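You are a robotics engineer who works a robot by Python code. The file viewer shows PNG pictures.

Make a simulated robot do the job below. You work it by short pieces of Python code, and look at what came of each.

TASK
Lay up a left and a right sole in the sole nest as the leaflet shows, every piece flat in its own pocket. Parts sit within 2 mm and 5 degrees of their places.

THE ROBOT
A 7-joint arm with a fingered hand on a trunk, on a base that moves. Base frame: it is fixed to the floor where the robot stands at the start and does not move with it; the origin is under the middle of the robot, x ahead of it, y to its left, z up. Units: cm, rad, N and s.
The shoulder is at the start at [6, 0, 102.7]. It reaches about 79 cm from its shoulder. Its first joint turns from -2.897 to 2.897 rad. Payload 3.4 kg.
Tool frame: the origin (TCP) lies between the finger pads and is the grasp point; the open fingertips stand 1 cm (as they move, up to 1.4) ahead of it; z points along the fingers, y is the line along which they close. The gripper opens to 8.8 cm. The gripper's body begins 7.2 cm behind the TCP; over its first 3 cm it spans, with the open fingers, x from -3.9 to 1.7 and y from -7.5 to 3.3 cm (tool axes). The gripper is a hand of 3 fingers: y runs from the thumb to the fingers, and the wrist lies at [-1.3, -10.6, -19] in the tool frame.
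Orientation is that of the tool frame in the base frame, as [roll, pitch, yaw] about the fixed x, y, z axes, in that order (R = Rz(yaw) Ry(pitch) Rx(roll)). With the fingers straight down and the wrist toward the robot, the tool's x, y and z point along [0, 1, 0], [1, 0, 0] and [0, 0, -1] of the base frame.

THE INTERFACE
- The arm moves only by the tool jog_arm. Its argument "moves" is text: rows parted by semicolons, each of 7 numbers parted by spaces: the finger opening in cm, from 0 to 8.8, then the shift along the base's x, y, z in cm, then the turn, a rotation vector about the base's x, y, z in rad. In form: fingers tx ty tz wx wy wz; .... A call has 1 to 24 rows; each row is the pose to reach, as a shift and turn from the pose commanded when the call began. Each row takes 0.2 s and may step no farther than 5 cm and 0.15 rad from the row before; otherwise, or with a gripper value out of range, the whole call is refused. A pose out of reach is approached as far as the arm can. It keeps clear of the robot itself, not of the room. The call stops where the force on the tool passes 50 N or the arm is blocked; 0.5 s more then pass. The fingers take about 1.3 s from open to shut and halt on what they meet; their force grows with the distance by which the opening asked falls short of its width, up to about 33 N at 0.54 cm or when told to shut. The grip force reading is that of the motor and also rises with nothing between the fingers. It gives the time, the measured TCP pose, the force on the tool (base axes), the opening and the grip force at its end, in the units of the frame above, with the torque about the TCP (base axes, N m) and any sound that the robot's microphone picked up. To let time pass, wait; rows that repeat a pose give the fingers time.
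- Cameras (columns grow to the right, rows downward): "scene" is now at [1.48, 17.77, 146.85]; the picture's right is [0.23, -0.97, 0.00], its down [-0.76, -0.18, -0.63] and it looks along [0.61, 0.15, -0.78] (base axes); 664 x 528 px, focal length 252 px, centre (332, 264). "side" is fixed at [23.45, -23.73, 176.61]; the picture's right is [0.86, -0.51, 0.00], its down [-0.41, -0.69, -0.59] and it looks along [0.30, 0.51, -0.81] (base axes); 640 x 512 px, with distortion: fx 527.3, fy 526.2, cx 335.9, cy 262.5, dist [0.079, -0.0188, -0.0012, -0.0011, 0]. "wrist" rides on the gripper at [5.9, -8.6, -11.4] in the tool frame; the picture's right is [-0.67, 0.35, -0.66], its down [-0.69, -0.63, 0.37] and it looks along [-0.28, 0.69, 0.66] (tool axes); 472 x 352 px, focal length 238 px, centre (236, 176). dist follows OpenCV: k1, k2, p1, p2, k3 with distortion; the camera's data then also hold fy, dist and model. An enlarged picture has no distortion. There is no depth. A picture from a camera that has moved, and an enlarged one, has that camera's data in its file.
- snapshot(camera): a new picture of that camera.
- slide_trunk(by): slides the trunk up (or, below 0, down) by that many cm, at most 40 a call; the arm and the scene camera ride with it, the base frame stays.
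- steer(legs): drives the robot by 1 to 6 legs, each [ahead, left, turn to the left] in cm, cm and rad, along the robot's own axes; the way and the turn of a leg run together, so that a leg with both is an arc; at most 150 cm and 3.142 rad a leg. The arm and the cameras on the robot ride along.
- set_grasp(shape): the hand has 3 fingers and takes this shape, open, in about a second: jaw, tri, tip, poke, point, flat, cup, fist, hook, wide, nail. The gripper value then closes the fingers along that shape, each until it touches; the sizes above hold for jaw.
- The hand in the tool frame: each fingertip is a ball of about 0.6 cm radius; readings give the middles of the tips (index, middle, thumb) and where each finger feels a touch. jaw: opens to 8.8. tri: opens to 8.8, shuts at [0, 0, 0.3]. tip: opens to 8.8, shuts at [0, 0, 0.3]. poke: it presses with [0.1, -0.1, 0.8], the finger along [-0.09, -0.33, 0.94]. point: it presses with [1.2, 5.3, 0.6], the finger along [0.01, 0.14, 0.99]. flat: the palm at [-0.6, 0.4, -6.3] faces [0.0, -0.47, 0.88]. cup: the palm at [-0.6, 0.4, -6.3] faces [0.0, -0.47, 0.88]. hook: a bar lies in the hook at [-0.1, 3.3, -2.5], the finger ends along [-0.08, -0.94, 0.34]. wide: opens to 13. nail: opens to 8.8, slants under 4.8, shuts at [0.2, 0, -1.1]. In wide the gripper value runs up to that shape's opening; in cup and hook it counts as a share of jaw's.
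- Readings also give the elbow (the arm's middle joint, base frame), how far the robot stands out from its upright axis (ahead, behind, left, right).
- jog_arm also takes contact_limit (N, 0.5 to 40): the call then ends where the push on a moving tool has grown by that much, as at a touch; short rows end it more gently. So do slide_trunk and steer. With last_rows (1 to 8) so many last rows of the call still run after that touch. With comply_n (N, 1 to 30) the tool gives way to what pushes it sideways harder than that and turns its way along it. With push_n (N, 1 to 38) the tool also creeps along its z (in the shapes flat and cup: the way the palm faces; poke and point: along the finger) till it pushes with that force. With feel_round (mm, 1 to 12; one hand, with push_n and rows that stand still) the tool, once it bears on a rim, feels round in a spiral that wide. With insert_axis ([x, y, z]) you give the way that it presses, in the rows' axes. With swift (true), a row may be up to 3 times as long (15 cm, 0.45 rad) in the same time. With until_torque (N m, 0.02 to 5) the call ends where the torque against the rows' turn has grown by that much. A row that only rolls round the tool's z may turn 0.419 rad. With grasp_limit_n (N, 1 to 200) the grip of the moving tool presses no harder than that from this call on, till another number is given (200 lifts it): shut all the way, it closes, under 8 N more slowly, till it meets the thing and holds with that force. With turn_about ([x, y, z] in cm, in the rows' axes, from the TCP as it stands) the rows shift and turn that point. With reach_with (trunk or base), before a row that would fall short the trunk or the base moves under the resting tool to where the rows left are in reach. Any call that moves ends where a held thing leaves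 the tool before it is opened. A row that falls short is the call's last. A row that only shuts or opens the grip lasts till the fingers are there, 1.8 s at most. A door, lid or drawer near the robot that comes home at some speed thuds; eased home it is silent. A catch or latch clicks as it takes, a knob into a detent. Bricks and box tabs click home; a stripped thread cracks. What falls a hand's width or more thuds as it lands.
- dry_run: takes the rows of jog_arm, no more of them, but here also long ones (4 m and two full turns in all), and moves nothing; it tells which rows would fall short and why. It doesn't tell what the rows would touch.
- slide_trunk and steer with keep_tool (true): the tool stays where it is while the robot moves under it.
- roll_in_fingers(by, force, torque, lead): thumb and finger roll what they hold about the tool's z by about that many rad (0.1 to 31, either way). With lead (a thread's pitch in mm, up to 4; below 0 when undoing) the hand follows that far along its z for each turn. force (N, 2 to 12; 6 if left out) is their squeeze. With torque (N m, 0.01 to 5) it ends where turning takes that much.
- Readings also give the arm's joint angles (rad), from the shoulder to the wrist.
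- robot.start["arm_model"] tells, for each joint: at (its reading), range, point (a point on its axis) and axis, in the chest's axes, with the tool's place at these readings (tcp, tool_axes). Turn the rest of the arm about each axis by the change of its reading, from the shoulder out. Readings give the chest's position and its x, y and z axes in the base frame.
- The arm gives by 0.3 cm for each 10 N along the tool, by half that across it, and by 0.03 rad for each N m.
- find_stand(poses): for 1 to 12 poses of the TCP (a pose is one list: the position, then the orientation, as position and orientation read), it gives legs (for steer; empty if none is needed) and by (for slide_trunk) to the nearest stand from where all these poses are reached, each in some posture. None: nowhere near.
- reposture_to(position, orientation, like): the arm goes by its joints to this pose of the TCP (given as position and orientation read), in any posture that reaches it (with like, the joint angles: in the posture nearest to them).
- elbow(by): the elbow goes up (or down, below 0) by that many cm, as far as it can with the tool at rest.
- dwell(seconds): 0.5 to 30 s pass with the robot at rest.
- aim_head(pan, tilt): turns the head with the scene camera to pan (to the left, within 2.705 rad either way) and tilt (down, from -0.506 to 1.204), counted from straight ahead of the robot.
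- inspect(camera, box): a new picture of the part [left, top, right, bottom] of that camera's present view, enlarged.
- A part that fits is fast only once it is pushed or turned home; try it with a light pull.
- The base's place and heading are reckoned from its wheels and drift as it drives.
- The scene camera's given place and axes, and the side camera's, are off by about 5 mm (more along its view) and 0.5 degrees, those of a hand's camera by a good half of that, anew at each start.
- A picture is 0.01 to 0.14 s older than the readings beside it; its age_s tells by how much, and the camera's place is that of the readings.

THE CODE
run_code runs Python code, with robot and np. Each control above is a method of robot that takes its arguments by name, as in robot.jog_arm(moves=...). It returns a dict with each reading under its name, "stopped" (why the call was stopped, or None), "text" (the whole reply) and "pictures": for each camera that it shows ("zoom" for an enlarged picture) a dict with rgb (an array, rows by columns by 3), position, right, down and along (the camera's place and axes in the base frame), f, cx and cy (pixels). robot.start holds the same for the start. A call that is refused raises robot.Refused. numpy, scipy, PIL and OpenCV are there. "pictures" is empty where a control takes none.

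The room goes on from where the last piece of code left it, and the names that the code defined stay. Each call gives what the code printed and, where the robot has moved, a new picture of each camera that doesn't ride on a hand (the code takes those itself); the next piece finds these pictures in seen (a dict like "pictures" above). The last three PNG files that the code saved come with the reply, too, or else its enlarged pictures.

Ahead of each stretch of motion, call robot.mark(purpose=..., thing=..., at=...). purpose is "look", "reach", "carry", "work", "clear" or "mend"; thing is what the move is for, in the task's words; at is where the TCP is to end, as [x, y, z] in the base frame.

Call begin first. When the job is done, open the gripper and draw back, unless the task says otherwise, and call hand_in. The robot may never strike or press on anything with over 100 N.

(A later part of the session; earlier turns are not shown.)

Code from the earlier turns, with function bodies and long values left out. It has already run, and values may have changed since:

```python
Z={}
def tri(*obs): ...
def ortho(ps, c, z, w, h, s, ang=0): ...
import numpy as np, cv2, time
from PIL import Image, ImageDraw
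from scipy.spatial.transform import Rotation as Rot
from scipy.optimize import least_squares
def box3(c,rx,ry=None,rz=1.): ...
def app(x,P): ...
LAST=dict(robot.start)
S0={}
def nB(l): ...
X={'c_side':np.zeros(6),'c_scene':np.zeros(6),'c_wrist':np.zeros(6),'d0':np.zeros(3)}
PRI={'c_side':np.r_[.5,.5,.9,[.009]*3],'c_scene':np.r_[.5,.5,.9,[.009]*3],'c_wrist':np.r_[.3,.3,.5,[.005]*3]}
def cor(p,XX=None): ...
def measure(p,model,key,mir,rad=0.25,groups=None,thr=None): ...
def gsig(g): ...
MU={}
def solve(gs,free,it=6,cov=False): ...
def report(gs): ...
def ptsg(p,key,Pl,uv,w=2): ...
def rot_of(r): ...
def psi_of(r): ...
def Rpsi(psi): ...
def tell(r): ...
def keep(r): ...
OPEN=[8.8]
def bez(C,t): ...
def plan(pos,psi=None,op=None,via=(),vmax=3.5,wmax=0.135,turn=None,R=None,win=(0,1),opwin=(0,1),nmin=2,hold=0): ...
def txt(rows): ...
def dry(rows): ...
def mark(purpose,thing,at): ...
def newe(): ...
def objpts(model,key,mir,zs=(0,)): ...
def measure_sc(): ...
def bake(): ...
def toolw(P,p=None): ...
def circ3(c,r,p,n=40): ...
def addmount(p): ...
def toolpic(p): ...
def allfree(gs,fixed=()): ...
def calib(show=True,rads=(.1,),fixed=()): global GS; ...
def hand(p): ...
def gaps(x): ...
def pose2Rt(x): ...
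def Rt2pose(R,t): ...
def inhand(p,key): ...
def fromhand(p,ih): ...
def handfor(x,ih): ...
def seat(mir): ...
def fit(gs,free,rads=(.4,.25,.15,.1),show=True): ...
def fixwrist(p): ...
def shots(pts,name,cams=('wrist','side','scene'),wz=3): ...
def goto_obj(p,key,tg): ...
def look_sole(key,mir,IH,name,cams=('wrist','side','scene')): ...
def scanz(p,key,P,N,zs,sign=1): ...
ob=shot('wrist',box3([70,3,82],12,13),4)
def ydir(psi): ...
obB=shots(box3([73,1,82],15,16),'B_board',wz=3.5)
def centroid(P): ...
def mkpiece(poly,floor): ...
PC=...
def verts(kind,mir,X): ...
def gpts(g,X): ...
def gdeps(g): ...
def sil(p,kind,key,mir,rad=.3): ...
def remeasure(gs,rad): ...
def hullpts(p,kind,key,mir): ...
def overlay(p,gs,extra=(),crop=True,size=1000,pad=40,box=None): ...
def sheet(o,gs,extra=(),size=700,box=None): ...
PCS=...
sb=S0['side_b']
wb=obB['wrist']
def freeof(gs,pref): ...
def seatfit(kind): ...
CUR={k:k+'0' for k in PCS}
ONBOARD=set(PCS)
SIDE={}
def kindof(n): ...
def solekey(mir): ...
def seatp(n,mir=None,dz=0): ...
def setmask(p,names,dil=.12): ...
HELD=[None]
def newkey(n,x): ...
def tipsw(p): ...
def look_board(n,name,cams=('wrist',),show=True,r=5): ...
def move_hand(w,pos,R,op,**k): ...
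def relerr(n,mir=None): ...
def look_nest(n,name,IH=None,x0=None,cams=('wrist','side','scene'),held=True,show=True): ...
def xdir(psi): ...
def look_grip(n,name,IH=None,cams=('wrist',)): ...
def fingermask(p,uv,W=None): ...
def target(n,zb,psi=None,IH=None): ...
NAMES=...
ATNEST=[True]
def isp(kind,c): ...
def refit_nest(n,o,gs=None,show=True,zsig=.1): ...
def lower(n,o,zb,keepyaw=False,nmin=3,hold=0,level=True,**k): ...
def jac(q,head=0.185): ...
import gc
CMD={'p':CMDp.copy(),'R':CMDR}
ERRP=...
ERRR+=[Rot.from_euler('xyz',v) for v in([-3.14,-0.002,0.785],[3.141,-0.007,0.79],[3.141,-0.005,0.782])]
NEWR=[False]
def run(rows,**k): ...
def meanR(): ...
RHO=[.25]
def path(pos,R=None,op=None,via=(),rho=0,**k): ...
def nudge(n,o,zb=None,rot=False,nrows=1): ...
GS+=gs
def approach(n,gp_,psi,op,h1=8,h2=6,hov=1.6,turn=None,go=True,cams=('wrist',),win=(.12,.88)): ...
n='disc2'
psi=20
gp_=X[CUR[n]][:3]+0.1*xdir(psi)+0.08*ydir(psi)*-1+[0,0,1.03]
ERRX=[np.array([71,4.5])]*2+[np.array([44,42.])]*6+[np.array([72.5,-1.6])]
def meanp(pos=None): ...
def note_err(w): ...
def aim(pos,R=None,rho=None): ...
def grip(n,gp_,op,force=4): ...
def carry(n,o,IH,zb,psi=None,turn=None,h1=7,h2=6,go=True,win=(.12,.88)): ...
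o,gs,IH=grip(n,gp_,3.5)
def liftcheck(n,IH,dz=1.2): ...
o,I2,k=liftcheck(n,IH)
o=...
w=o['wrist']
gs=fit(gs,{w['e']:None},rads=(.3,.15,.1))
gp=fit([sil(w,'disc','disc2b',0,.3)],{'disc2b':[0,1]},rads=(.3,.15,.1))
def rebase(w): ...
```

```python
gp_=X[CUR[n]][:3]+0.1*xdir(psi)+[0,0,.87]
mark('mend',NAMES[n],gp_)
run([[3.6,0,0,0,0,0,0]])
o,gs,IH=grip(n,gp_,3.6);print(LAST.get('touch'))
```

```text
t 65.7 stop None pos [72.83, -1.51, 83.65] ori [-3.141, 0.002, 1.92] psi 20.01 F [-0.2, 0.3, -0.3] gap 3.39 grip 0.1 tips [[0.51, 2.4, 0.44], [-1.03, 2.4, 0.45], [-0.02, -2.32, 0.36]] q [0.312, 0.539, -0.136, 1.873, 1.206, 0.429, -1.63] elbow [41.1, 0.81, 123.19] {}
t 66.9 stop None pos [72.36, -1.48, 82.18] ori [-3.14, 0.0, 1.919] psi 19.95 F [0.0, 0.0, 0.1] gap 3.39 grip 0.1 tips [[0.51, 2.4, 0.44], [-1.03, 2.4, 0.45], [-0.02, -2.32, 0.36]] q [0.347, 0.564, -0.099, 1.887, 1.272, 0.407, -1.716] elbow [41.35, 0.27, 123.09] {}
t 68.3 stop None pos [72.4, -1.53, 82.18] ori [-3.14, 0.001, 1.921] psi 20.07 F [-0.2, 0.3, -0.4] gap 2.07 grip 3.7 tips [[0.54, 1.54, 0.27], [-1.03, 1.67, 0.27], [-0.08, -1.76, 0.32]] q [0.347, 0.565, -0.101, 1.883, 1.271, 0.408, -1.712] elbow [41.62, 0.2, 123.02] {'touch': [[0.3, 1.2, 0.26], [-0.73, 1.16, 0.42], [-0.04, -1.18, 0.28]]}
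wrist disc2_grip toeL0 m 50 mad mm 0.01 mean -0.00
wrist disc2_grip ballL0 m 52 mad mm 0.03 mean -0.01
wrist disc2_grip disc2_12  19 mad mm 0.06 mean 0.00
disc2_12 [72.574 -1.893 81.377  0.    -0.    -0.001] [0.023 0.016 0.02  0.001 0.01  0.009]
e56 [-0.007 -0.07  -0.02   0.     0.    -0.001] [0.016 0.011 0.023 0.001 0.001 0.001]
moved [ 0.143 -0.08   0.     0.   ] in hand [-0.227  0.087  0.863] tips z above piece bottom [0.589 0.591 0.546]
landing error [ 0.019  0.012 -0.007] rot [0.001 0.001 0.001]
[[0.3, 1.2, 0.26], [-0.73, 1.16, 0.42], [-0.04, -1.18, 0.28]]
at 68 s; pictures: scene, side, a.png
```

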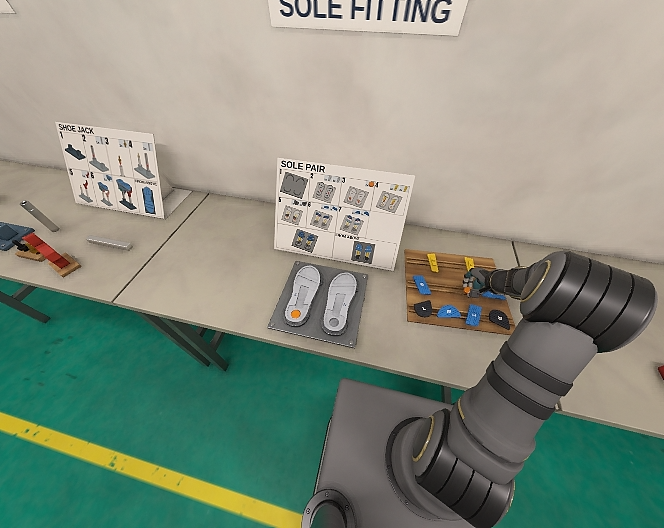

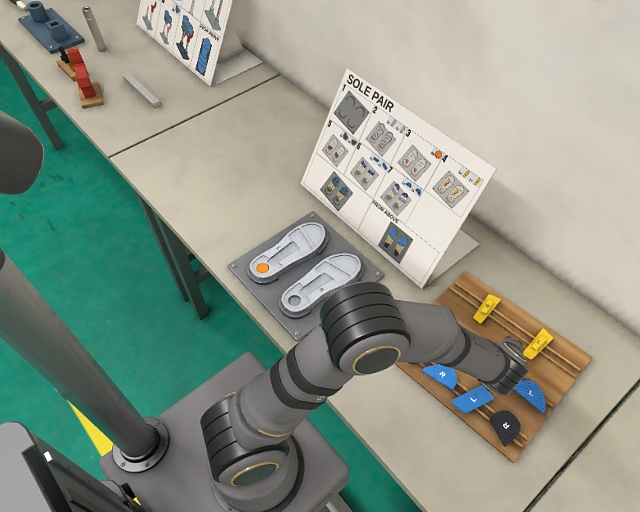

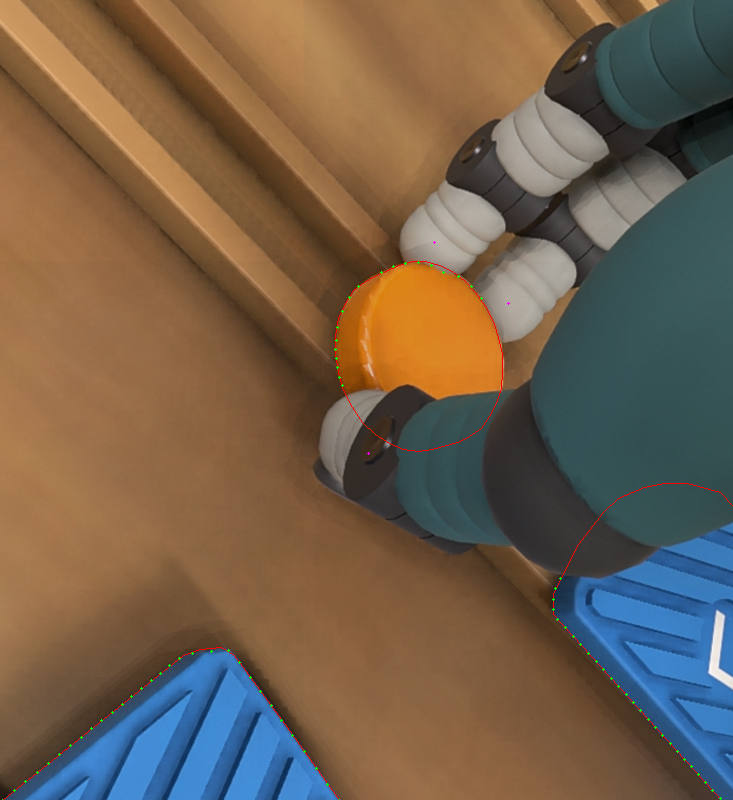

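```python
SIDE[n]=0
r=carry(n,o,IH,0.5,psi=98,h1=6)
if r: o,gs=look_nest(n,'d2_nest',IH,cams=('wrist','scene'));note_err(o['wrist']);print(inhand(o['wrist'],CUR[n])[1],IH[1])
```

```text
17 rows to [45.783 31.187 84.218]
every row is in reach
fingertips at the last pose, as now bent (base frame): [[45.0, 32.8, 84.0], [46.5, 33.0, 84.0], [46.0, 29.6, 84.0]]
t 72.2 stop None pos [45.76, 31.27, 84.25] ori [-3.141, -0.001, -3.003] psi 97.94 F [-0.1, 0.4, -0.6] gap 1.84 grip 4.0 tips [[0.45, 1.56, 0.42], [-1.03, 1.67, 0.27], [-0.08, -1.76, 0.32]] q [-0.108, 0.253, 0.36, 2.321, 1.117, 0.529, -2.056] elbow [33.71, 7.07, 127.49] {'touch': [[0.39, 1.16, 0.44], [-0.76, 1.21, 0.26], [-0.06, -1.17, 0.37]]}
wrist d2_nest soleR  145 mad mm 0.02 mean 0.01
wrist d2_nest soleL m 99 mad mm 0.07 mean -0.07
scene d2_nest soleR  149 mad mm 0.04 mean -0.00
scene d2_nest soleL m 293 mad mm 0.05 mean 0.00
wrist d2_nest disc2_13  18 mad mm 0.07 mean -0.03
scene d2_nest disc2_13  20 mad mm 0.15 mean -0.06
disc2_13 [45.976 31.387 83.335  1.359  0.004 -0.012] [0.021 0.036 0.047 0.001 0.019 0.023]
soleR [53.271 32.609 82.855  0.195] [0.008 0.008 0.001]
e57 [-0.064  0.007 -0.016  0.     0.001 -0.001] [0.009 0.012 0.013 0.001 0.001 0.001]
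e58 [ 0.004  0.028 -0.    -0.     0.    -0.001] [0.015 0.012 0.032 0.001 0.001 0.001]
sole moved [ 0.001  0.033  0.    -0.001]
tips z vs sole top [0.911 1.06  1.015] tips z above piece bottom [0.431 0.58  0.535]
disc2 vs seat: toe -0.012 left 0.049 up 1.560 cm, yaw 0.00 deg, tilt [ 0.2 -0.7] deg, min gap 0.022, bottom vs sole top 0.46..0.50
landing error [-0.014  0.092 -0.03 ] rot [ 0.001  0.002 -0.003]
[-0.221  0.08   0.853] [-0.227  0.087  0.863]
at 72 s; pictures: scene, side, a.png
```

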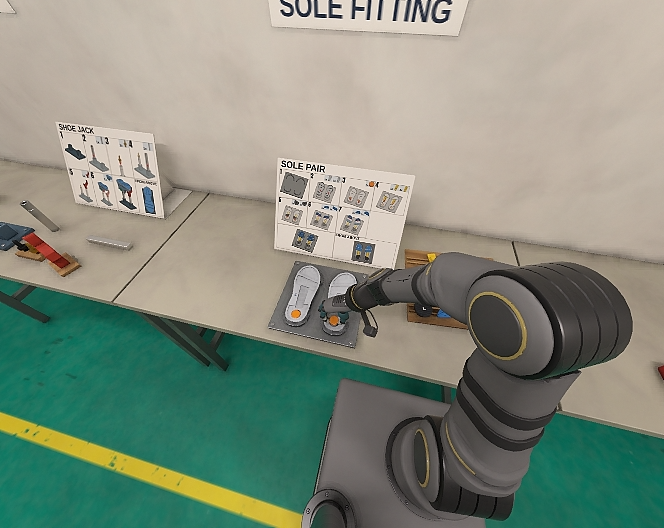

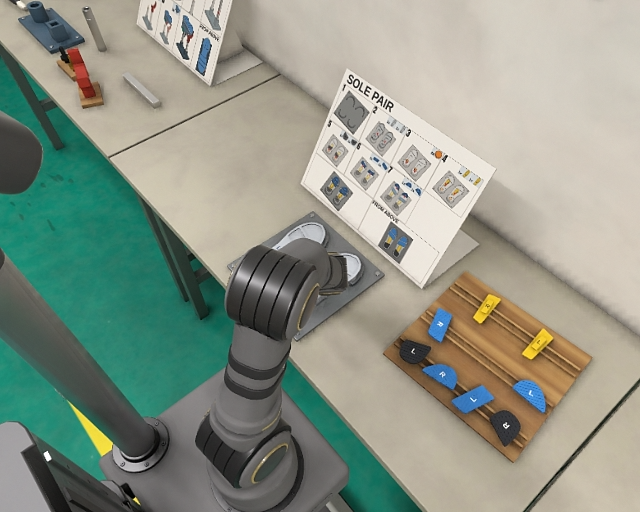

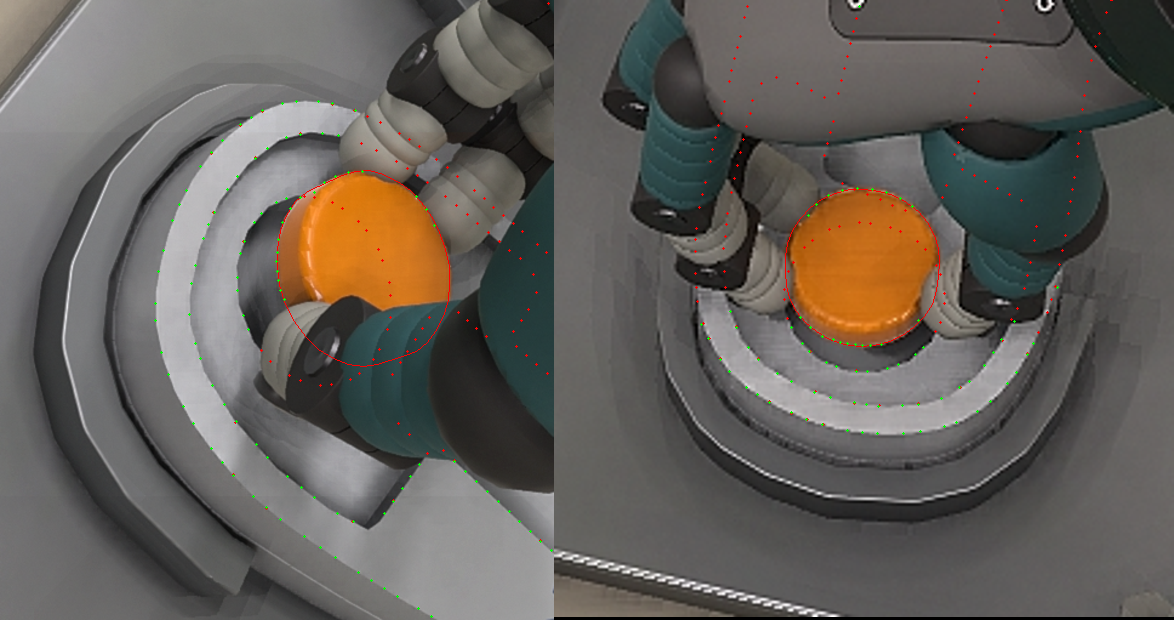

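```python
GS+=gs
IH=inhand(o['wrist'],CUR[n])
run([[0,0,0,-z,0,0,0] for z in(.25,.54)])
o,gs=look_nest(n,'d2_low',IH,cams=('wrist','scene'),show=False);note_err(o['wrist'])
```

```text
t 73.0 stop None pos [45.65, 31.23, 83.75] ori [-3.141, -0.001, -3.003] psi 97.94 F [0.2, -0.6, 0.6] gap 1.84 grip 3.5 tips [[0.45, 1.56, 0.42], [-1.03, 1.67, 0.27], [-0.08, -1.76, 0.32]] q [-0.105, 0.269, 0.363, 2.321, 1.129, 0.52, -2.079] elbow [34.09, 7.45, 127.32] {'touch': [[0.41, 1.21, 0.42], [-0.78, 1.21, 0.27], [-0.01, -1.24, 0.24]]}
sole moved [-0.001  0.005  0.    -0.   ]
tips z vs sole top [0.519 0.668 0.622] tips z above piece bottom [0.445 0.594 0.548]
disc2 vs seat: toe 0.029 left 0.018 up 1.154 cm, yaw 0.00 deg, tilt [ 0.4 -0.5] deg, min gap 0.035, bottom vs sole top 0.06..0.09
landing error [0.032 0.055 0.122] rot [ 0.001  0.001 -0.002]
at 73 s; pictures: scene, side, a.png
```

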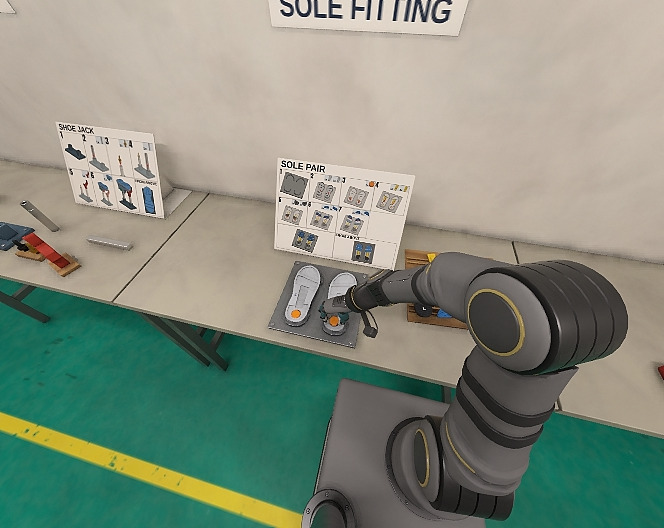

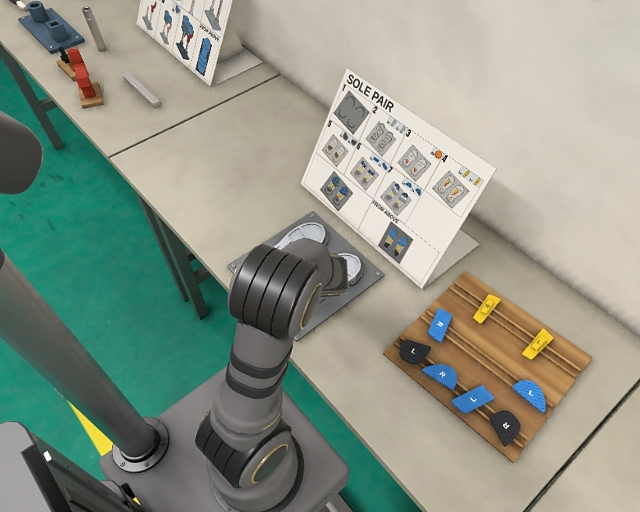

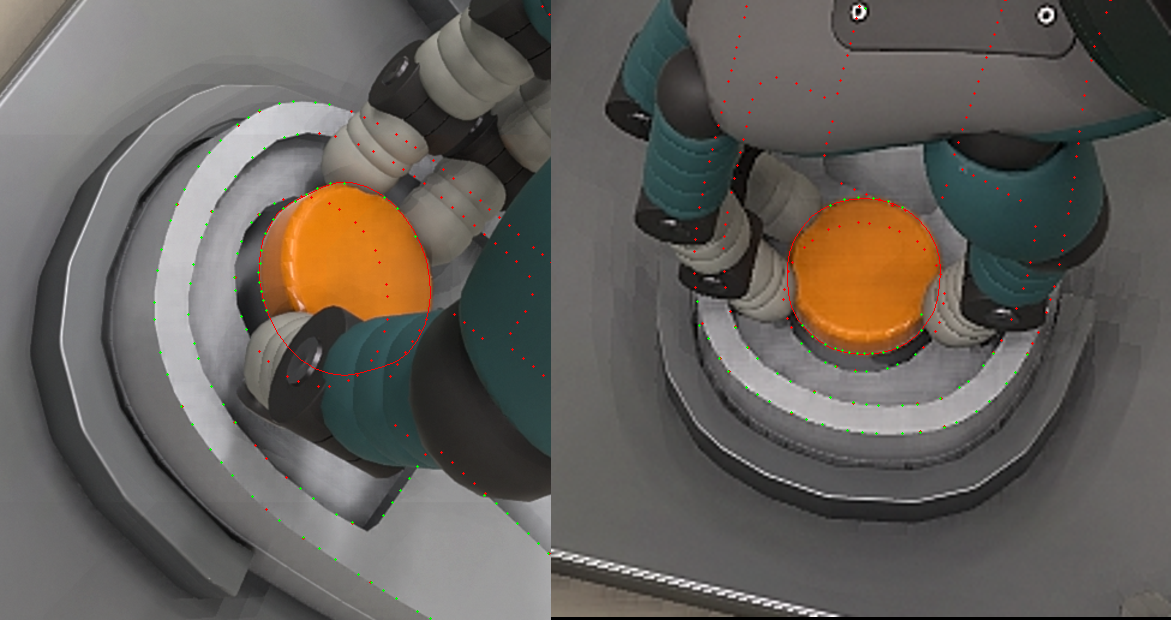

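```python
def release(n,op,cams=('wrist','scene')):
    mark('clear',NAMES[n],np.array(LAST['position'])+[0,0,3]);run([[op,0,0,0,0,0,0]]);HELD[0]=None
    kind,m=kindof(n);o2=shots(box3(seatp(n)[:3]+[0,0,.8],5.5),n+'_rel',cams,wz=4)
    k=newkey(n,np.r_[seatp(n),0,0])
    for p in o2.values(): p['usemask']=True;setmask(p,list(SIDE))
    gs=[measure(p,'sole',solekey(q),q,.25) for p in o2.values() for q in(0,1)];gs=[g for g in gs if g is not None and len(g['uv'])>25]
    gs=fit(gs,{p['e']:None for p in o2.values() if 'e' in p},rads=(.25,.15,.08),show=False)
    g=[sil(p,kind,k,m,.15) for p in o2.values()]
    sheet(o2,g+gs,size=680,box=box3(seatp(n)[:3]+[0,0,.8],2.6 if kind=='disc' else 3.8,rz=.5)).save('a.png');return o2,gs
o2,gs=release(n,3.0)
```

```text
t 74.7 stop None pos [45.64, 31.21, 83.76] ori [-3.141, -0.001, -3.003] psi 97.94 F [-0.2, -0.1, 0.9] gap 3.21 grip 0.8 tips [[0.5, 2.2, 0.3], [-1.0, 2.09, 0.34], [0.08, -2.32, 0.17]] q [-0.105, 0.267, 0.363, 2.321, 1.131, 0.52, -2.079] elbow [34.09, 7.45, 127.32] {'touch': [[0.94, 2.27, 1.0], None, None]}
at 75 s; pictures: scene, side, a.png
```

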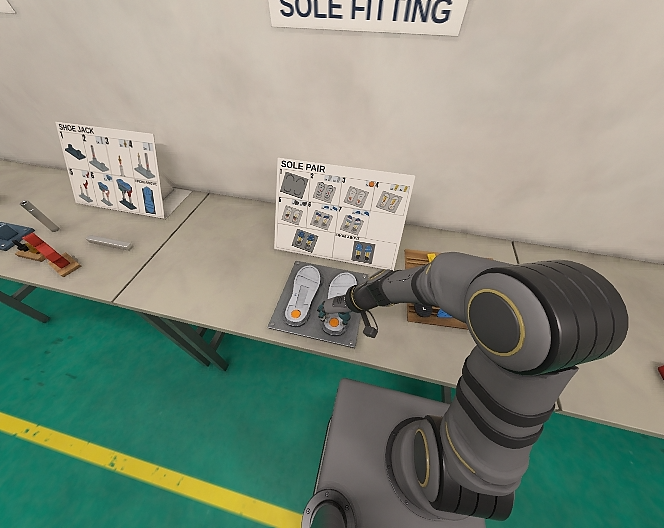

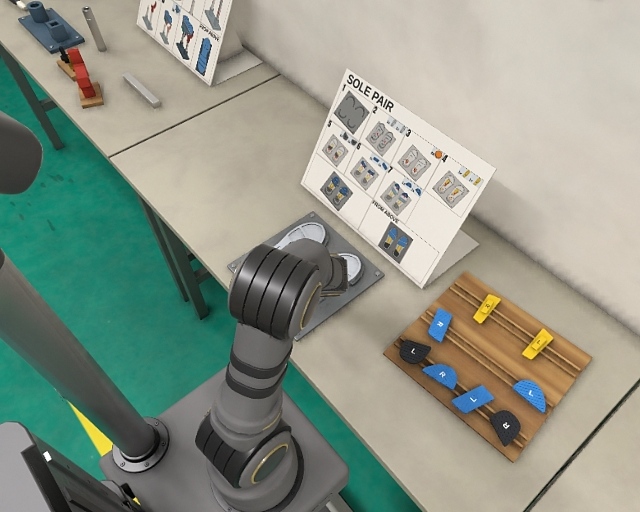

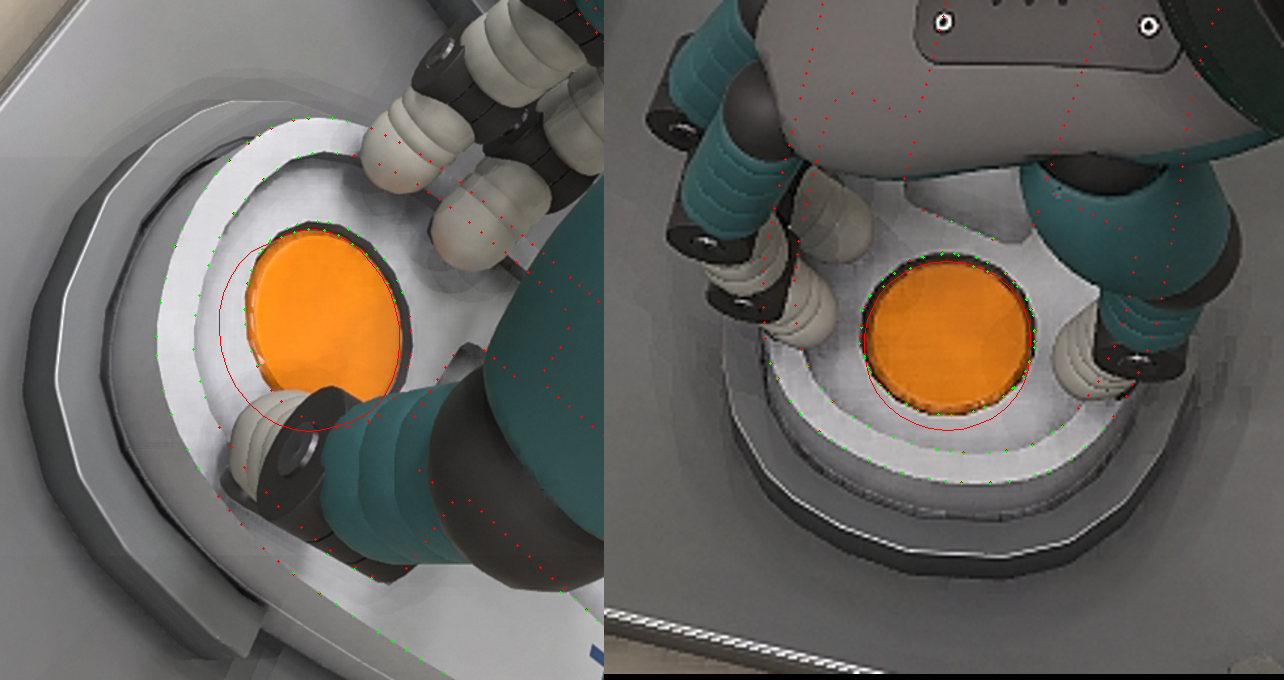

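```python
GS+=gs
calib(show=False);print({k:X[k] for k in('c_wrist','soleL','soleR','shankL0','shankR0','s_shank','s_ball','s_toe','s_heel')})
# height of the letter on the rib from three views
ims=[]
for p in(sb,S0['scene_b'],wb,ob):
    ims.append(ortho(cor(p),X['shankR0'][:2],X['shankR0'][2]+.87,4,9,80,X['shankR0'][3]))
Image.fromarray(np.hstack(ims)).save('a.png')
def ncc(z,ps,key,c=(0.6,0),s=1.0):
    A=[cv2.cvtColor(ortho(cor(p),app(X[key],[c[0],c[1],0])[:2],z,s,s*1.2,80,X[key][3]),cv2.COLOR_RGB2GRAY).astype(float).ravel() for p in ps]
    return np.corrcoef(A)[np.triu_indices(len(A),1)].mean()
for key,ps in(('shankR0',(sb,S0['scene_b'],wb,ob)),('shankL0',(sb,S0['scene_b'],wb))):
    zs=np.arange(.6,1.2,.02);v=[ncc(X[key][2]+z,ps,key,(0.35,0)) for z in zs];print(key,zs[np.argmax(v)],max(v))
for key,ps in(('toeR0',(sb,S0['scene_b'],wb,ob)),('ballR0',(sb,S0['scene_b'],wb,ob)),('heelL0',(sb,S0['scene_b'],wb,ob))):
    zs=np.arange(.3,.9,.02);v=[ncc(X[key][2]+z,ps,key,(0,0)) for z in zs];print(key,X[key][2],zs[np.argmax(v)],max(v))
```

```text
{'c_wrist': array([ 0.196, -0.104, -0.377, -0.002, -0.004, -0.001]), 'soleL': array([51.199, 43.758, 82.843,  0.178]), 'soleR': array([53.259, 32.583, 82.853,  0.196]), 'shankL0': array([82.996, -1.595, 81.369,  0.185]), 'shankR0': array([79.935,  9.939, 81.327,  0.404]), 's_shank': array([0.067, 0.287]), 's_ball': array([0.083, 0.553]), 's_toe': array([0.088, 0.514]), 's_heel': array([0.085, 0.518])}
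shankR0 0.8600000000000002 0.9170902970606488
shankL0 0.8200000000000002 0.9180042264754853
toeR0 81.37907288364467 0.5400000000000003 0.9644402180004295
ballR0 81.36245283882911 0.5600000000000003 0.946313123872908
heelL0 81.37607436545295 0.5400000000000003 0.9714633744542418
at 75 s; pictures: a.png
```

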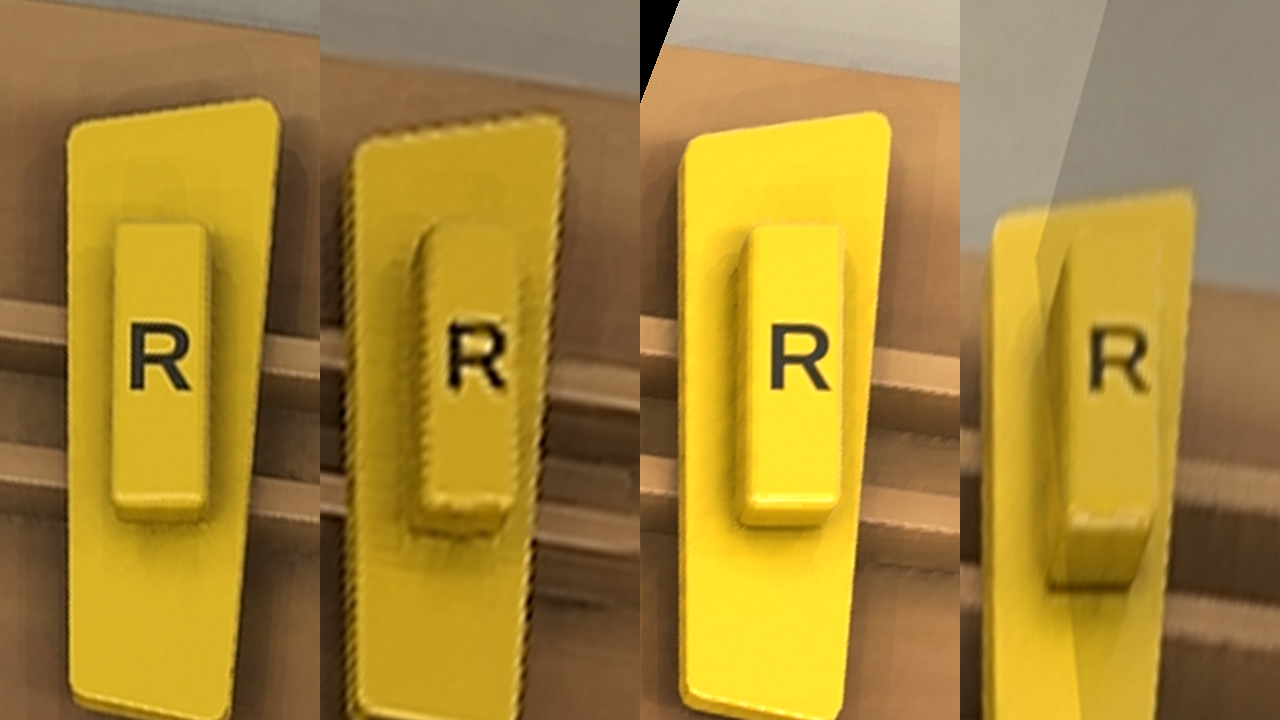

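```python
src=open('lib4.py').read()
exec(src[src.index('def sil('):src.index('def remeasure(')].replace("fingermask(p,q)","fingermask(p,q,gpts(g,X))").replace("    V=verts(kind,mir,X);Rt=camof(p,X);W=app(X[key],V)","    ATNEST[0]=X[key][1]>22;V=verts(kind,mir,X);Rt=camof(p,X);W=app(X[key],V)"))
gp=[sil(p,kind,k+'0',mir,.3) for p in(sb,wb,S0['scene_b'],ob,obB['scene'],obB['side']) for k,(kind,mir,a) in PCS.items()]
gp=[g for g in gp if g is not None and len(g['uv'])>25]
GS=[g for g in GS if not('ab' in g and any(g['p'] is p for p in(sb,wb,S0['scene_b'],ob,obB['scene'],obB['side'])))]+gp
calib(show=False,rads=(.2,.12));print({k:X[k] for k in X if k[:2] in('c_','s_') or k[:-1] in PCS or k in('soleL','soleR')})
for kind in PC: seatfit(kind)
pc=PC['shank'];print(pc['poly']-pc['bis']*(X['s_shank'][0]-X['v_shank'])[:,None])
print('board corner',tri((cor(Z['sc_board']|dict(cam='scene',stand=0,tcp=np.zeros(3))),463,35),(cor(Z['sd_board']|dict(cam='side',stand=0)),615,237)))
ims=[ortho(cor(p),X['shankR0'][:2],80.7,14,9,45,.27) for p in(sb,wb)];Image.fromarray(np.hstack(ims)).save('a.png')
def nccb(z,c):
    A=[cv2.cvtColor(ortho(cor(p),c,z,5,3,30,.27),cv2.COLOR_RGB2GRAY).astype(float) for p in(sb,wb,S0['scene_b'])]
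    A=[(a-cv2.GaussianBlur(a,(0,0),12)).ravel() for a in A];return np.corrcoef(A)[np.triu_indices(3,1)].mean()
zs=np.arange(80.2,81.2,.04);v=[nccb(z,[77,3.5]) for z in zs];print('board top',zs[np.argmax(v)],max(v))
```

```text
{'c_side': array([ 0.228,  0.16 ,  0.14 , -0.003, -0.001, -0.001]), 'c_scene': array([ 0.517, -0.225, -0.309, -0.006,  0.002,  0.   ]), 'c_wrist': array([ 0.197, -0.104, -0.379, -0.002, -0.004, -0.001]), 'soleL': array([51.199, 43.761, 82.844,  0.178]), 'soleR': array([53.259, 32.584, 82.854,  0.196]), 's_toe': array([0.09 , 0.514]), 's_ball': array([0.084, 0.548]), 's_heel': array([0.085, 0.518]), 's_shank': array([0.075, 0.274]), 's_disc': array([0.081, 0.695]), 'shankR0': array([79.889,  9.935, 81.378,  0.405]), 'shankL0': array([83.106, -1.607, 81.356,  0.189]), 'ballR0': array([69.077, 11.589, 81.371, -1.216]), 'ballL0': array([64.648, -4.155, 81.361,  1.724]), 'toeL0': array([74.686, -8.623, 81.368,  0.469]), 'toeR0': array([62.774,  2.582, 81.381,  0.178]), 'heelL0': array([60.912,  9.323, 81.377,  0.399]), 'heelR0': array([ 66.519, -10.893,  81.365,   3.251]), 'disc10': array([71.032,  4.567, 81.41 ,  0.   ]), 'disc20': array([72.744, -1.594, 81.405, -0.   ]), 'disc2b': array([72.431, -1.813, 81.377, -0.   ])}
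toe [ 7.126  0.056 -0.     0.084] [-0.01   0.011] 0.004 min gap 0.071
ball [ 3.161  0.011 -0.     0.084] [0.002 0.005] 0.005 min gap 0.073
heel [-6.711  0.292 -0.     0.083] [-0.008 -0.002] 0.005 min gap 0.072
shank [-1.504  0.141 -0.     0.078] [ 0.024 -0.015] 0.003 min gap 0.072
disc [-7.384  0.168  0.     0.076] [ 0.011 -0.016] 0.004 min gap 0.068
[[ 3.194  1.195]
 [-3.597  1.193]
 [-3.724  1.122]
 [-3.799  1.007]
 [-4.126 -0.529]
 [-4.089 -0.694]
 [-3.938 -0.813]
 [ 3.493 -1.457]
 [ 3.673 -1.376]
 [ 3.738 -1.175]
 [ 3.437  1.013]
 [ 3.344  1.142]]
board corner (array([90.512, -8.886, 80.685]), [0.033, 0.033])
board top 80.64000000000007 0.868085667143649
at 75 s; pictures: a.png
```

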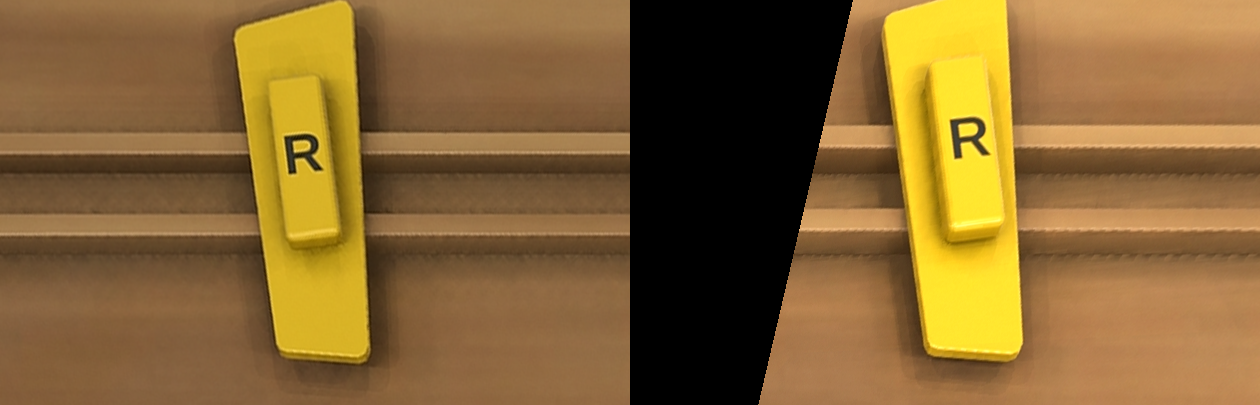

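```python
def approach(n,gp_,R,op,h1=8,h2=6,hov=1.6,turn=None,go=True,cams=('wrist',),win=(.12,.88),r=5):
    p0=np.array(LAST['position']);t=gp_+[0,0,hov]
    if turn is not None:
        a=np.degrees((R*rot_of(LAST).inv()).as_rotvec()[2]);turn=a+360*round((turn-a)/360)
    rows=path(t,R,op,via=[p0+[0,0,h1],t+[0,0,h2]],win=win,opwin=(.15,.7),vmax=3.8,turn=turn);print(len(rows),'rows')
    op0=OPEN[0]
    for row in rows: row[0]=op if abs(row[0]-op0)>1e-6 else op0
    d=dry(rows)
    if not(go and 'every row' in d['text']): return None,None
    mark('reach',NAMES[n],gp_);run(rows)
    o,gs=look_board(n,n+'_hover',cams,r=r);note_err(o['wrist']);sheet(o,gs,[tipsw(o['wrist'])],size=700,box=box3(X[CUR[n]][:3],4.5)).save('a.png');GS.extend(gs)
    return o,gs
RAIL=81.372
def grasp_pose(n,lx,ly,dyaw,hz,tilt=0.):
    x=X[CUR[n]];t=app(x,[lx,ly,0]);t[2]=RAIL+hz
    return t,Rpsi(np.degrees(x[3])+dyaw)*Rot.from_rotvec([tilt,0,0])
n='shankR';gp_,Rg=grasp_pose(n,-.2,-.04,3,.36,-.0145)
print(gp_,Rg.apply([[0.5,4.3,.27],[-.93,4.3,.3],[0,-4.3,.16]])[:,2])
o,gs=approach(n,gp_,Rg,8.8,hov=2.0,r=6)
```

```text
[79.721  9.819 81.732] [-0.208 -0.238 -0.222]
16 rows
every row is in reach
fingertips at the last pose, as now bent (base frame): [[81.5, 11.4, 83.5], [82.0, 10.0, 83.5], [77.6, 9.0, 83.5]]
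t 78.4 stop None pos [79.73, 9.99, 83.84] ori [3.126, -0.002, 2.03] psi 26.31 F [1.3, -0.5, -0.7] gap 8.3 grip 0.1 tips [[0.52, 4.88, 0.16], [-0.91, 5.03, 0.28], [-0.03, -4.99, 0.12]] q [0.077, 0.724, -0.124, 1.552, 0.969, 0.414, -1.237] elbow [44.58, 4.92, 119.87] {}
wrist shankR_hover shankL0 m 24 mad mm 0.06 mean -0.05
wrist shankR_hover shankR0  65 mad mm 0.06 mean -0.03
e63 [-0.093 -0.003 -0.001 -0.001  0.     0.   ] [0.012 0.006 0.017 0.001 0.001 0.001]
hand [79.673  9.959 83.787] reading-hand [0.057 0.031 0.053] tips z above piece bottom [2.322 2.204 2.215]
landing error [-0.048  0.139  0.055] rot [ 0.001 -0.     0.004]
at 78 s; pictures: scene, side, a.png
```

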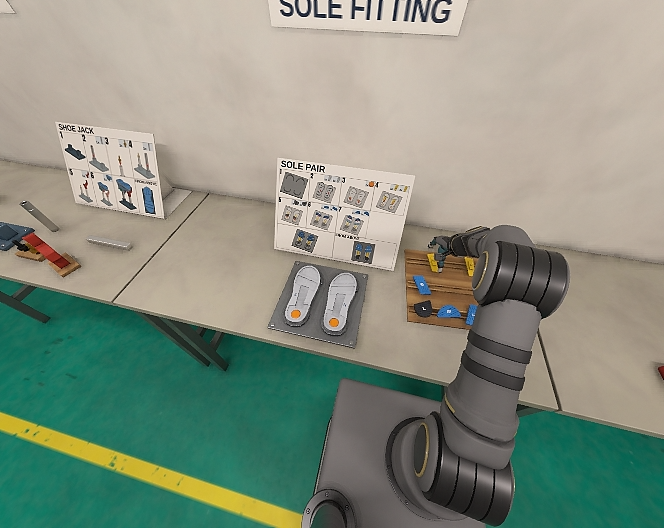

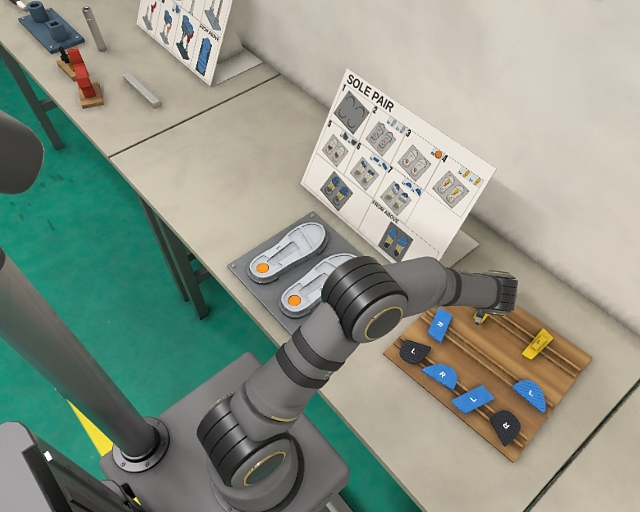

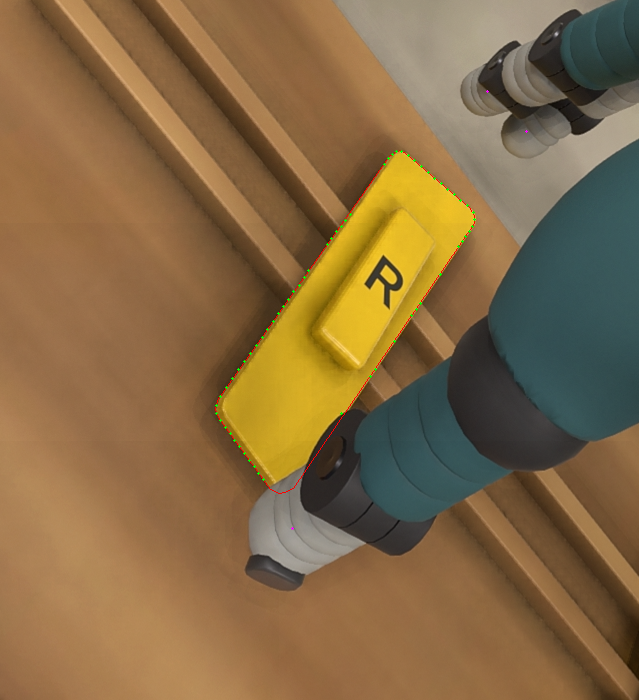

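```python
def descend(n,gp_,op,tolz=.05,tolxy=.16,r=6):
    run(path(gp_,None,op,vmax=1.,nmin=3,rho=RHO[0]))
    o,gs=look_board(n,n+'_down',r=r,show=False);note_err(o['wrist']);e=hand(o['wrist'])[1]-gp_;print('error at grasp pose',e)
    sheet(o,gs,[tipsw(o['wrist'])],size=700,box=box3(X[CUR[n]][:3],4.5)).save('a.png');GS.extend(gs)
    return o,e,abs(e[2])<tolz and np.linalg.norm(e[:2])<tolxy
def close(n,force):
    run([[0,0,0,0,0,0,0]]*2,grasp_limit_n=force);return look_grip(n,n+'_grip')
o,e,ok=descend(n,gp_,8.8)
if ok: o,gs,IH=close(n,3)
```

```text
t 79.9 stop None pos [79.76, 9.78, 81.78] ori [3.126, -0.002, 2.03] psi 26.31 F [0.3, 0.3, -0.9] gap 8.3 grip 0.1 tips [[0.52, 4.88, 0.16], [-0.91, 5.03, 0.28], [-0.03, -4.99, 0.12]] q [0.119, 0.77, -0.073, 1.546, 1.007, 0.374, -1.304] elbow [45.09, 4.68, 118.98] {}
hand [79.761  9.754 81.73 ] reading-hand [-0.001  0.026  0.05 ] tips z above piece bottom [0.27  0.15  0.153]
landing error [ 0.03  -0.035  0.009] rot [ 0.002 -0.     0.002]
error at grasp pose [ 0.04  -0.064 -0.002]
t 81.1 stop None pos [79.75, 9.8, 81.78] ori [3.126, -0.002, 2.03] psi 26.31 F [0.8, -0.3, -0.2] gap 7.47 grip 2.9 tips [[0.54, 4.51, 0.45], [-0.93, 4.55, 0.42], [-0.02, -4.07, 0.29]] q [0.119, 0.77, -0.073, 1.546, 1.007, 0.374, -1.304] elbow [45.25, 4.46, 119.11] {'touch': [[0.55, 4.07, 0.33], [-1.04, 4.16, 0.3], [-0.13, -3.55, 0.24]]}
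wrist shankR_grip shankR_16  71 mad mm 0.06 mean -0.04
shankR_16 [80.217  9.973 81.382  0.413 -0.013  0.014] [0.062 0.051 0.019 0.003 0.007 0.006]
e65 [-0.    -0.    -0.045  0.    -0.    -0.   ] [0.05  0.05  0.043 0.001 0.001 0.001]
moved [0.328 0.038 0.004 0.007] in hand [-0.041  0.484  0.433] tips z above piece bottom [0.05  0.078 0.069]
at 81 s; pictures: scene, side, a.png
```

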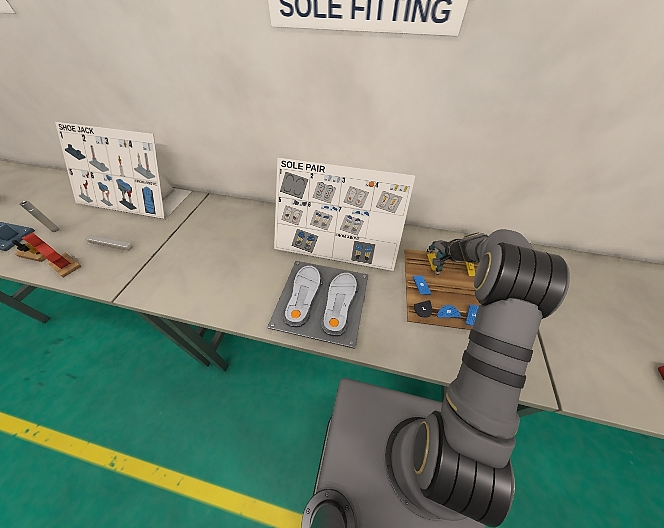

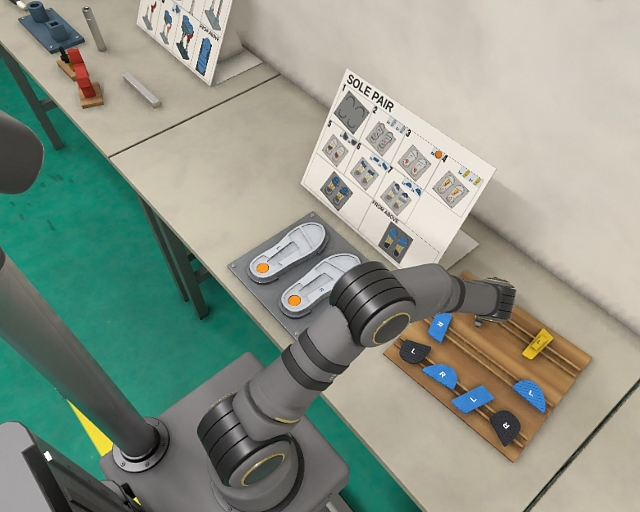

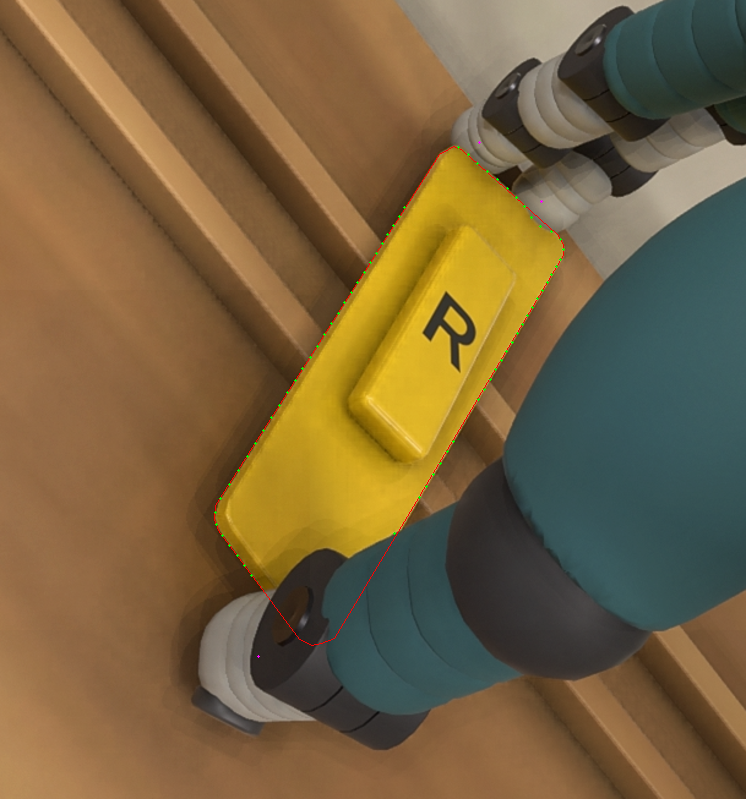

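```python
def sethand(w,R,t):
    f=lambda e:(X.__setitem__(w['e'],e),np.r_[hand(w)[1]-t,20*(hand(w)[0]*R.inv()).as_rotvec()])[1]
    X[w['e']]=least_squares(f,X[w['e']].copy()).x
def gripfit(n,o,prev):
    kind,m=kindof(n);w=o['wrist'];sethand(w,*prev);key=CUR[n];MU[key][2]=RAIL;PRI[key]=np.array([99.,99,.02,99,.01,.01])
    gp=fit([sil(w,kind,key,m,.3)],{key:None},rads=(.2,.1));IH=inhand(w,key);print('in hand',IH[1],'tips z above piece bottom',tipsw(w)[:,2]-X[key][2],'touch above bottom',[None if t is None else round(float((hand(w)[0].apply(t)+hand(w)[1])[2]-X[key][2]),2) for t in LAST.get('touch',[])]);return IH
prev=[g['p'] for g in GS if g['p'].get('name')=='shankR_down'][0]
IH=gripfit(n,o,hand(prev))
SIDE[n]=0
o,I2,k=liftcheck(n,IH)
```

```text
wrist shankR_grip shankR_16  69 mad mm 0.03 mean -0.02
shankR_16 [80.164  9.943 81.369  0.412 -0.012  0.021] [0.018 0.006 0.019 0.003 0.007 0.004]
in hand [-0.011  0.439  0.368] tips z above piece bottom [-0.016  0.012  0.007] touch above bottom [0.1, 0.13, 0.06]
t 82.2 stop None pos [79.73, 9.87, 82.97] ori [3.126, -0.002, 2.03] psi 26.31 F [-0.3, 0.6, -0.2] gap 7.45 grip 3.4 tips [[0.54, 4.51, 0.45], [-0.91, 4.5, 0.24], [-0.02, -4.18, 0.14]] q [0.101, 0.738, -0.098, 1.555, 0.983, 0.394, -1.267] elbow [44.8, 4.91, 119.51] {'touch': [[0.49, 3.88, 0.38], [-0.96, 4.14, 0.32], [-0.12, -3.74, 0.17]]}
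before refit wrist shankR_lift shankR_17  77 mad mm 0.18 mean -0.11
wrist shankR_lift shankR_17  77 mad mm 0.02 mean -0.01
shankR_17 [80.079  9.922 82.683  0.408 -0.039  0.022] [0.036 0.007 0.04  0.003 0.011 0.007]
in hand change [ 0.006 -0.095 -0.014] [ 0.752 -1.333  0.202]
at 82 s; pictures: scene, side, b.png
```

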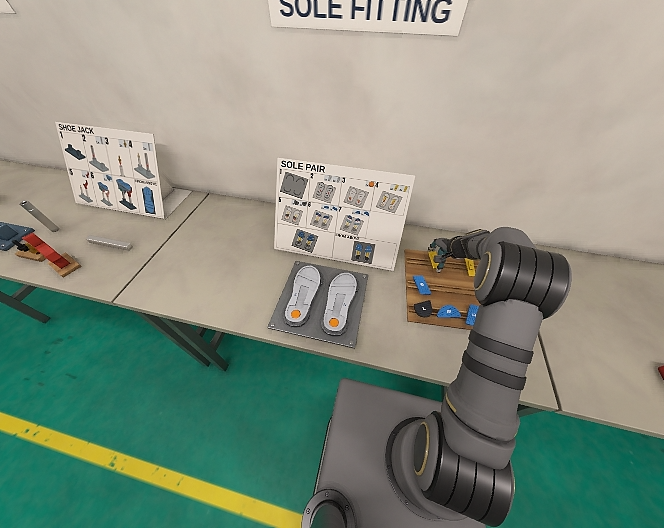

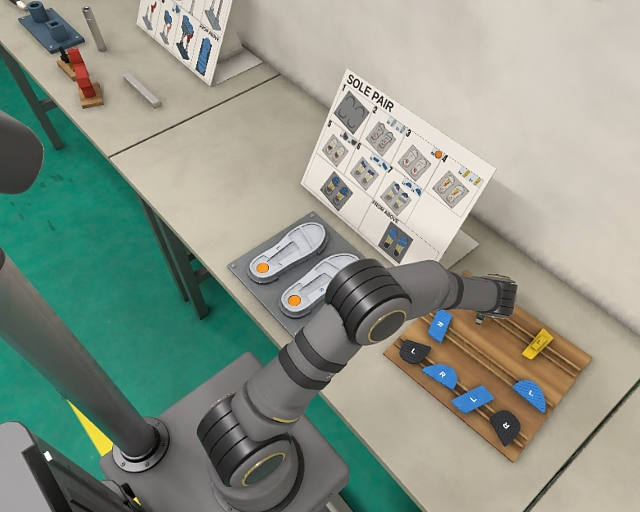

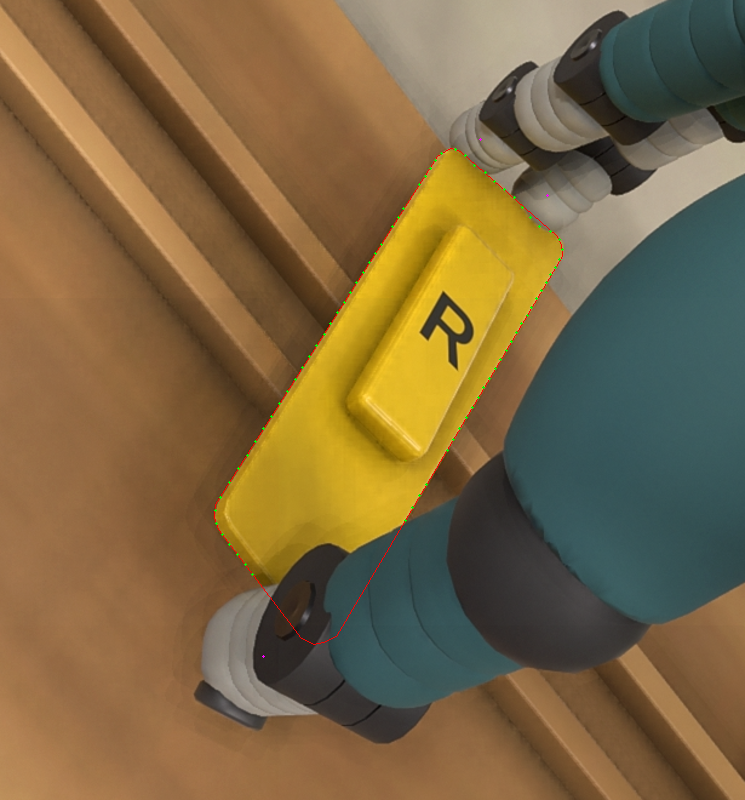

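```python
x=X['shankR_16'].copy();x[4:]*=.3;X['tmp']=x;IHr=inhand([p for p in gc.get_objects() if isinstance(p,dict) and p.get('name')=='shankR_grip' and 'rgb' in p and 'e' in p][0],'tmp')
IH=(IHr[0],I2[1])
r=carry(n,o,IH,0.9,h1=5,h2=5)
if r: o,gs=look_nest(n,'sR_nest',IH);note_err(o['wrist']);print(inhand(o['wrist'],CUR[n])[1],IH[1])
```

```text
14 rows to [51.413 32.348 84.1  ]
every row is in reach
fingertips at the last pose, as now bent (base frame): [[55.6, 34.0, 83.8], [55.9, 32.7, 83.9], [47.4, 31.5, 83.8]]
t 86.1 stop None pos [51.35, 32.34, 84.18] ori [3.116, -0.003, 1.814] psi 13.93 F [0.7, 0.3, -0.1] gap 7.26 grip 3.5 tips [[0.53, 4.39, 0.46], [-0.91, 4.5, 0.24], [-0.06, -4.23, 0.2]] q [-1.925, 0.616, -1.19, 2.307, 0.565, 0.122, 0.346] elbow [19.46, 18.81, 123.5] {'touch': [[0.46, 3.87, 0.53], [-1.03, 4.05, 0.49], [-0.17, -3.64, 0.12]]}
wrist sR_nest soleR  226 mad mm 0.04 mean -0.00
wrist sR_nest soleL m 49 mad mm 0.18 mean -0.13
side sR_nest soleR  253 mad mm 0.07 mean -0.02
side sR_nest soleL m 46 mad mm 0.12 mean -0.02
scene sR_nest soleR  121 mad mm 0.06 mean 0.01
scene sR_nest soleL m 385 mad mm 0.04 mean -0.01
wrist sR_nest shankR_18  83 mad mm 0.05 mean -0.03
side sR_nest shankR_18  85 mad mm 0.06 mean -0.06
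shankR_18 [51.804 32.404 83.725  0.201  0.02   0.05 ] [0.011 0.005 0.009 0.002 0.007 0.002]
soleR [53.243 32.583 82.854  0.194] [0.004 0.003 0.001]
e67 [-0.003  0.071  0.021  0.001  0.003 -0.002] [0.007 0.004 0.007 0.001 0.001 0.001]
e68 [-0.001  0.011 -0.013 -0.     0.    -0.002] [0.014 0.01  0.027 0.001 0.001 0.001]
sole moved [-0.016 -0.001  0.    -0.003]
tips z vs sole top [0.989 1.205 1.051] tips z above piece bottom [0.118 0.335 0.181]
shankR vs seat: toe 0.058 left -0.040 up 1.481 cm, yaw 0.43 deg, tilt [1.2 2.9] deg, min gap 0.009, bottom vs sole top 0.67..1.07
landing error [-0.035  0.021  0.101] rot [ 0.002  0.001 -0.002]
[-0.07   0.411  0.486] [-0.005  0.344  0.354]
at 86 s; pictures: scene, side, a.png
```

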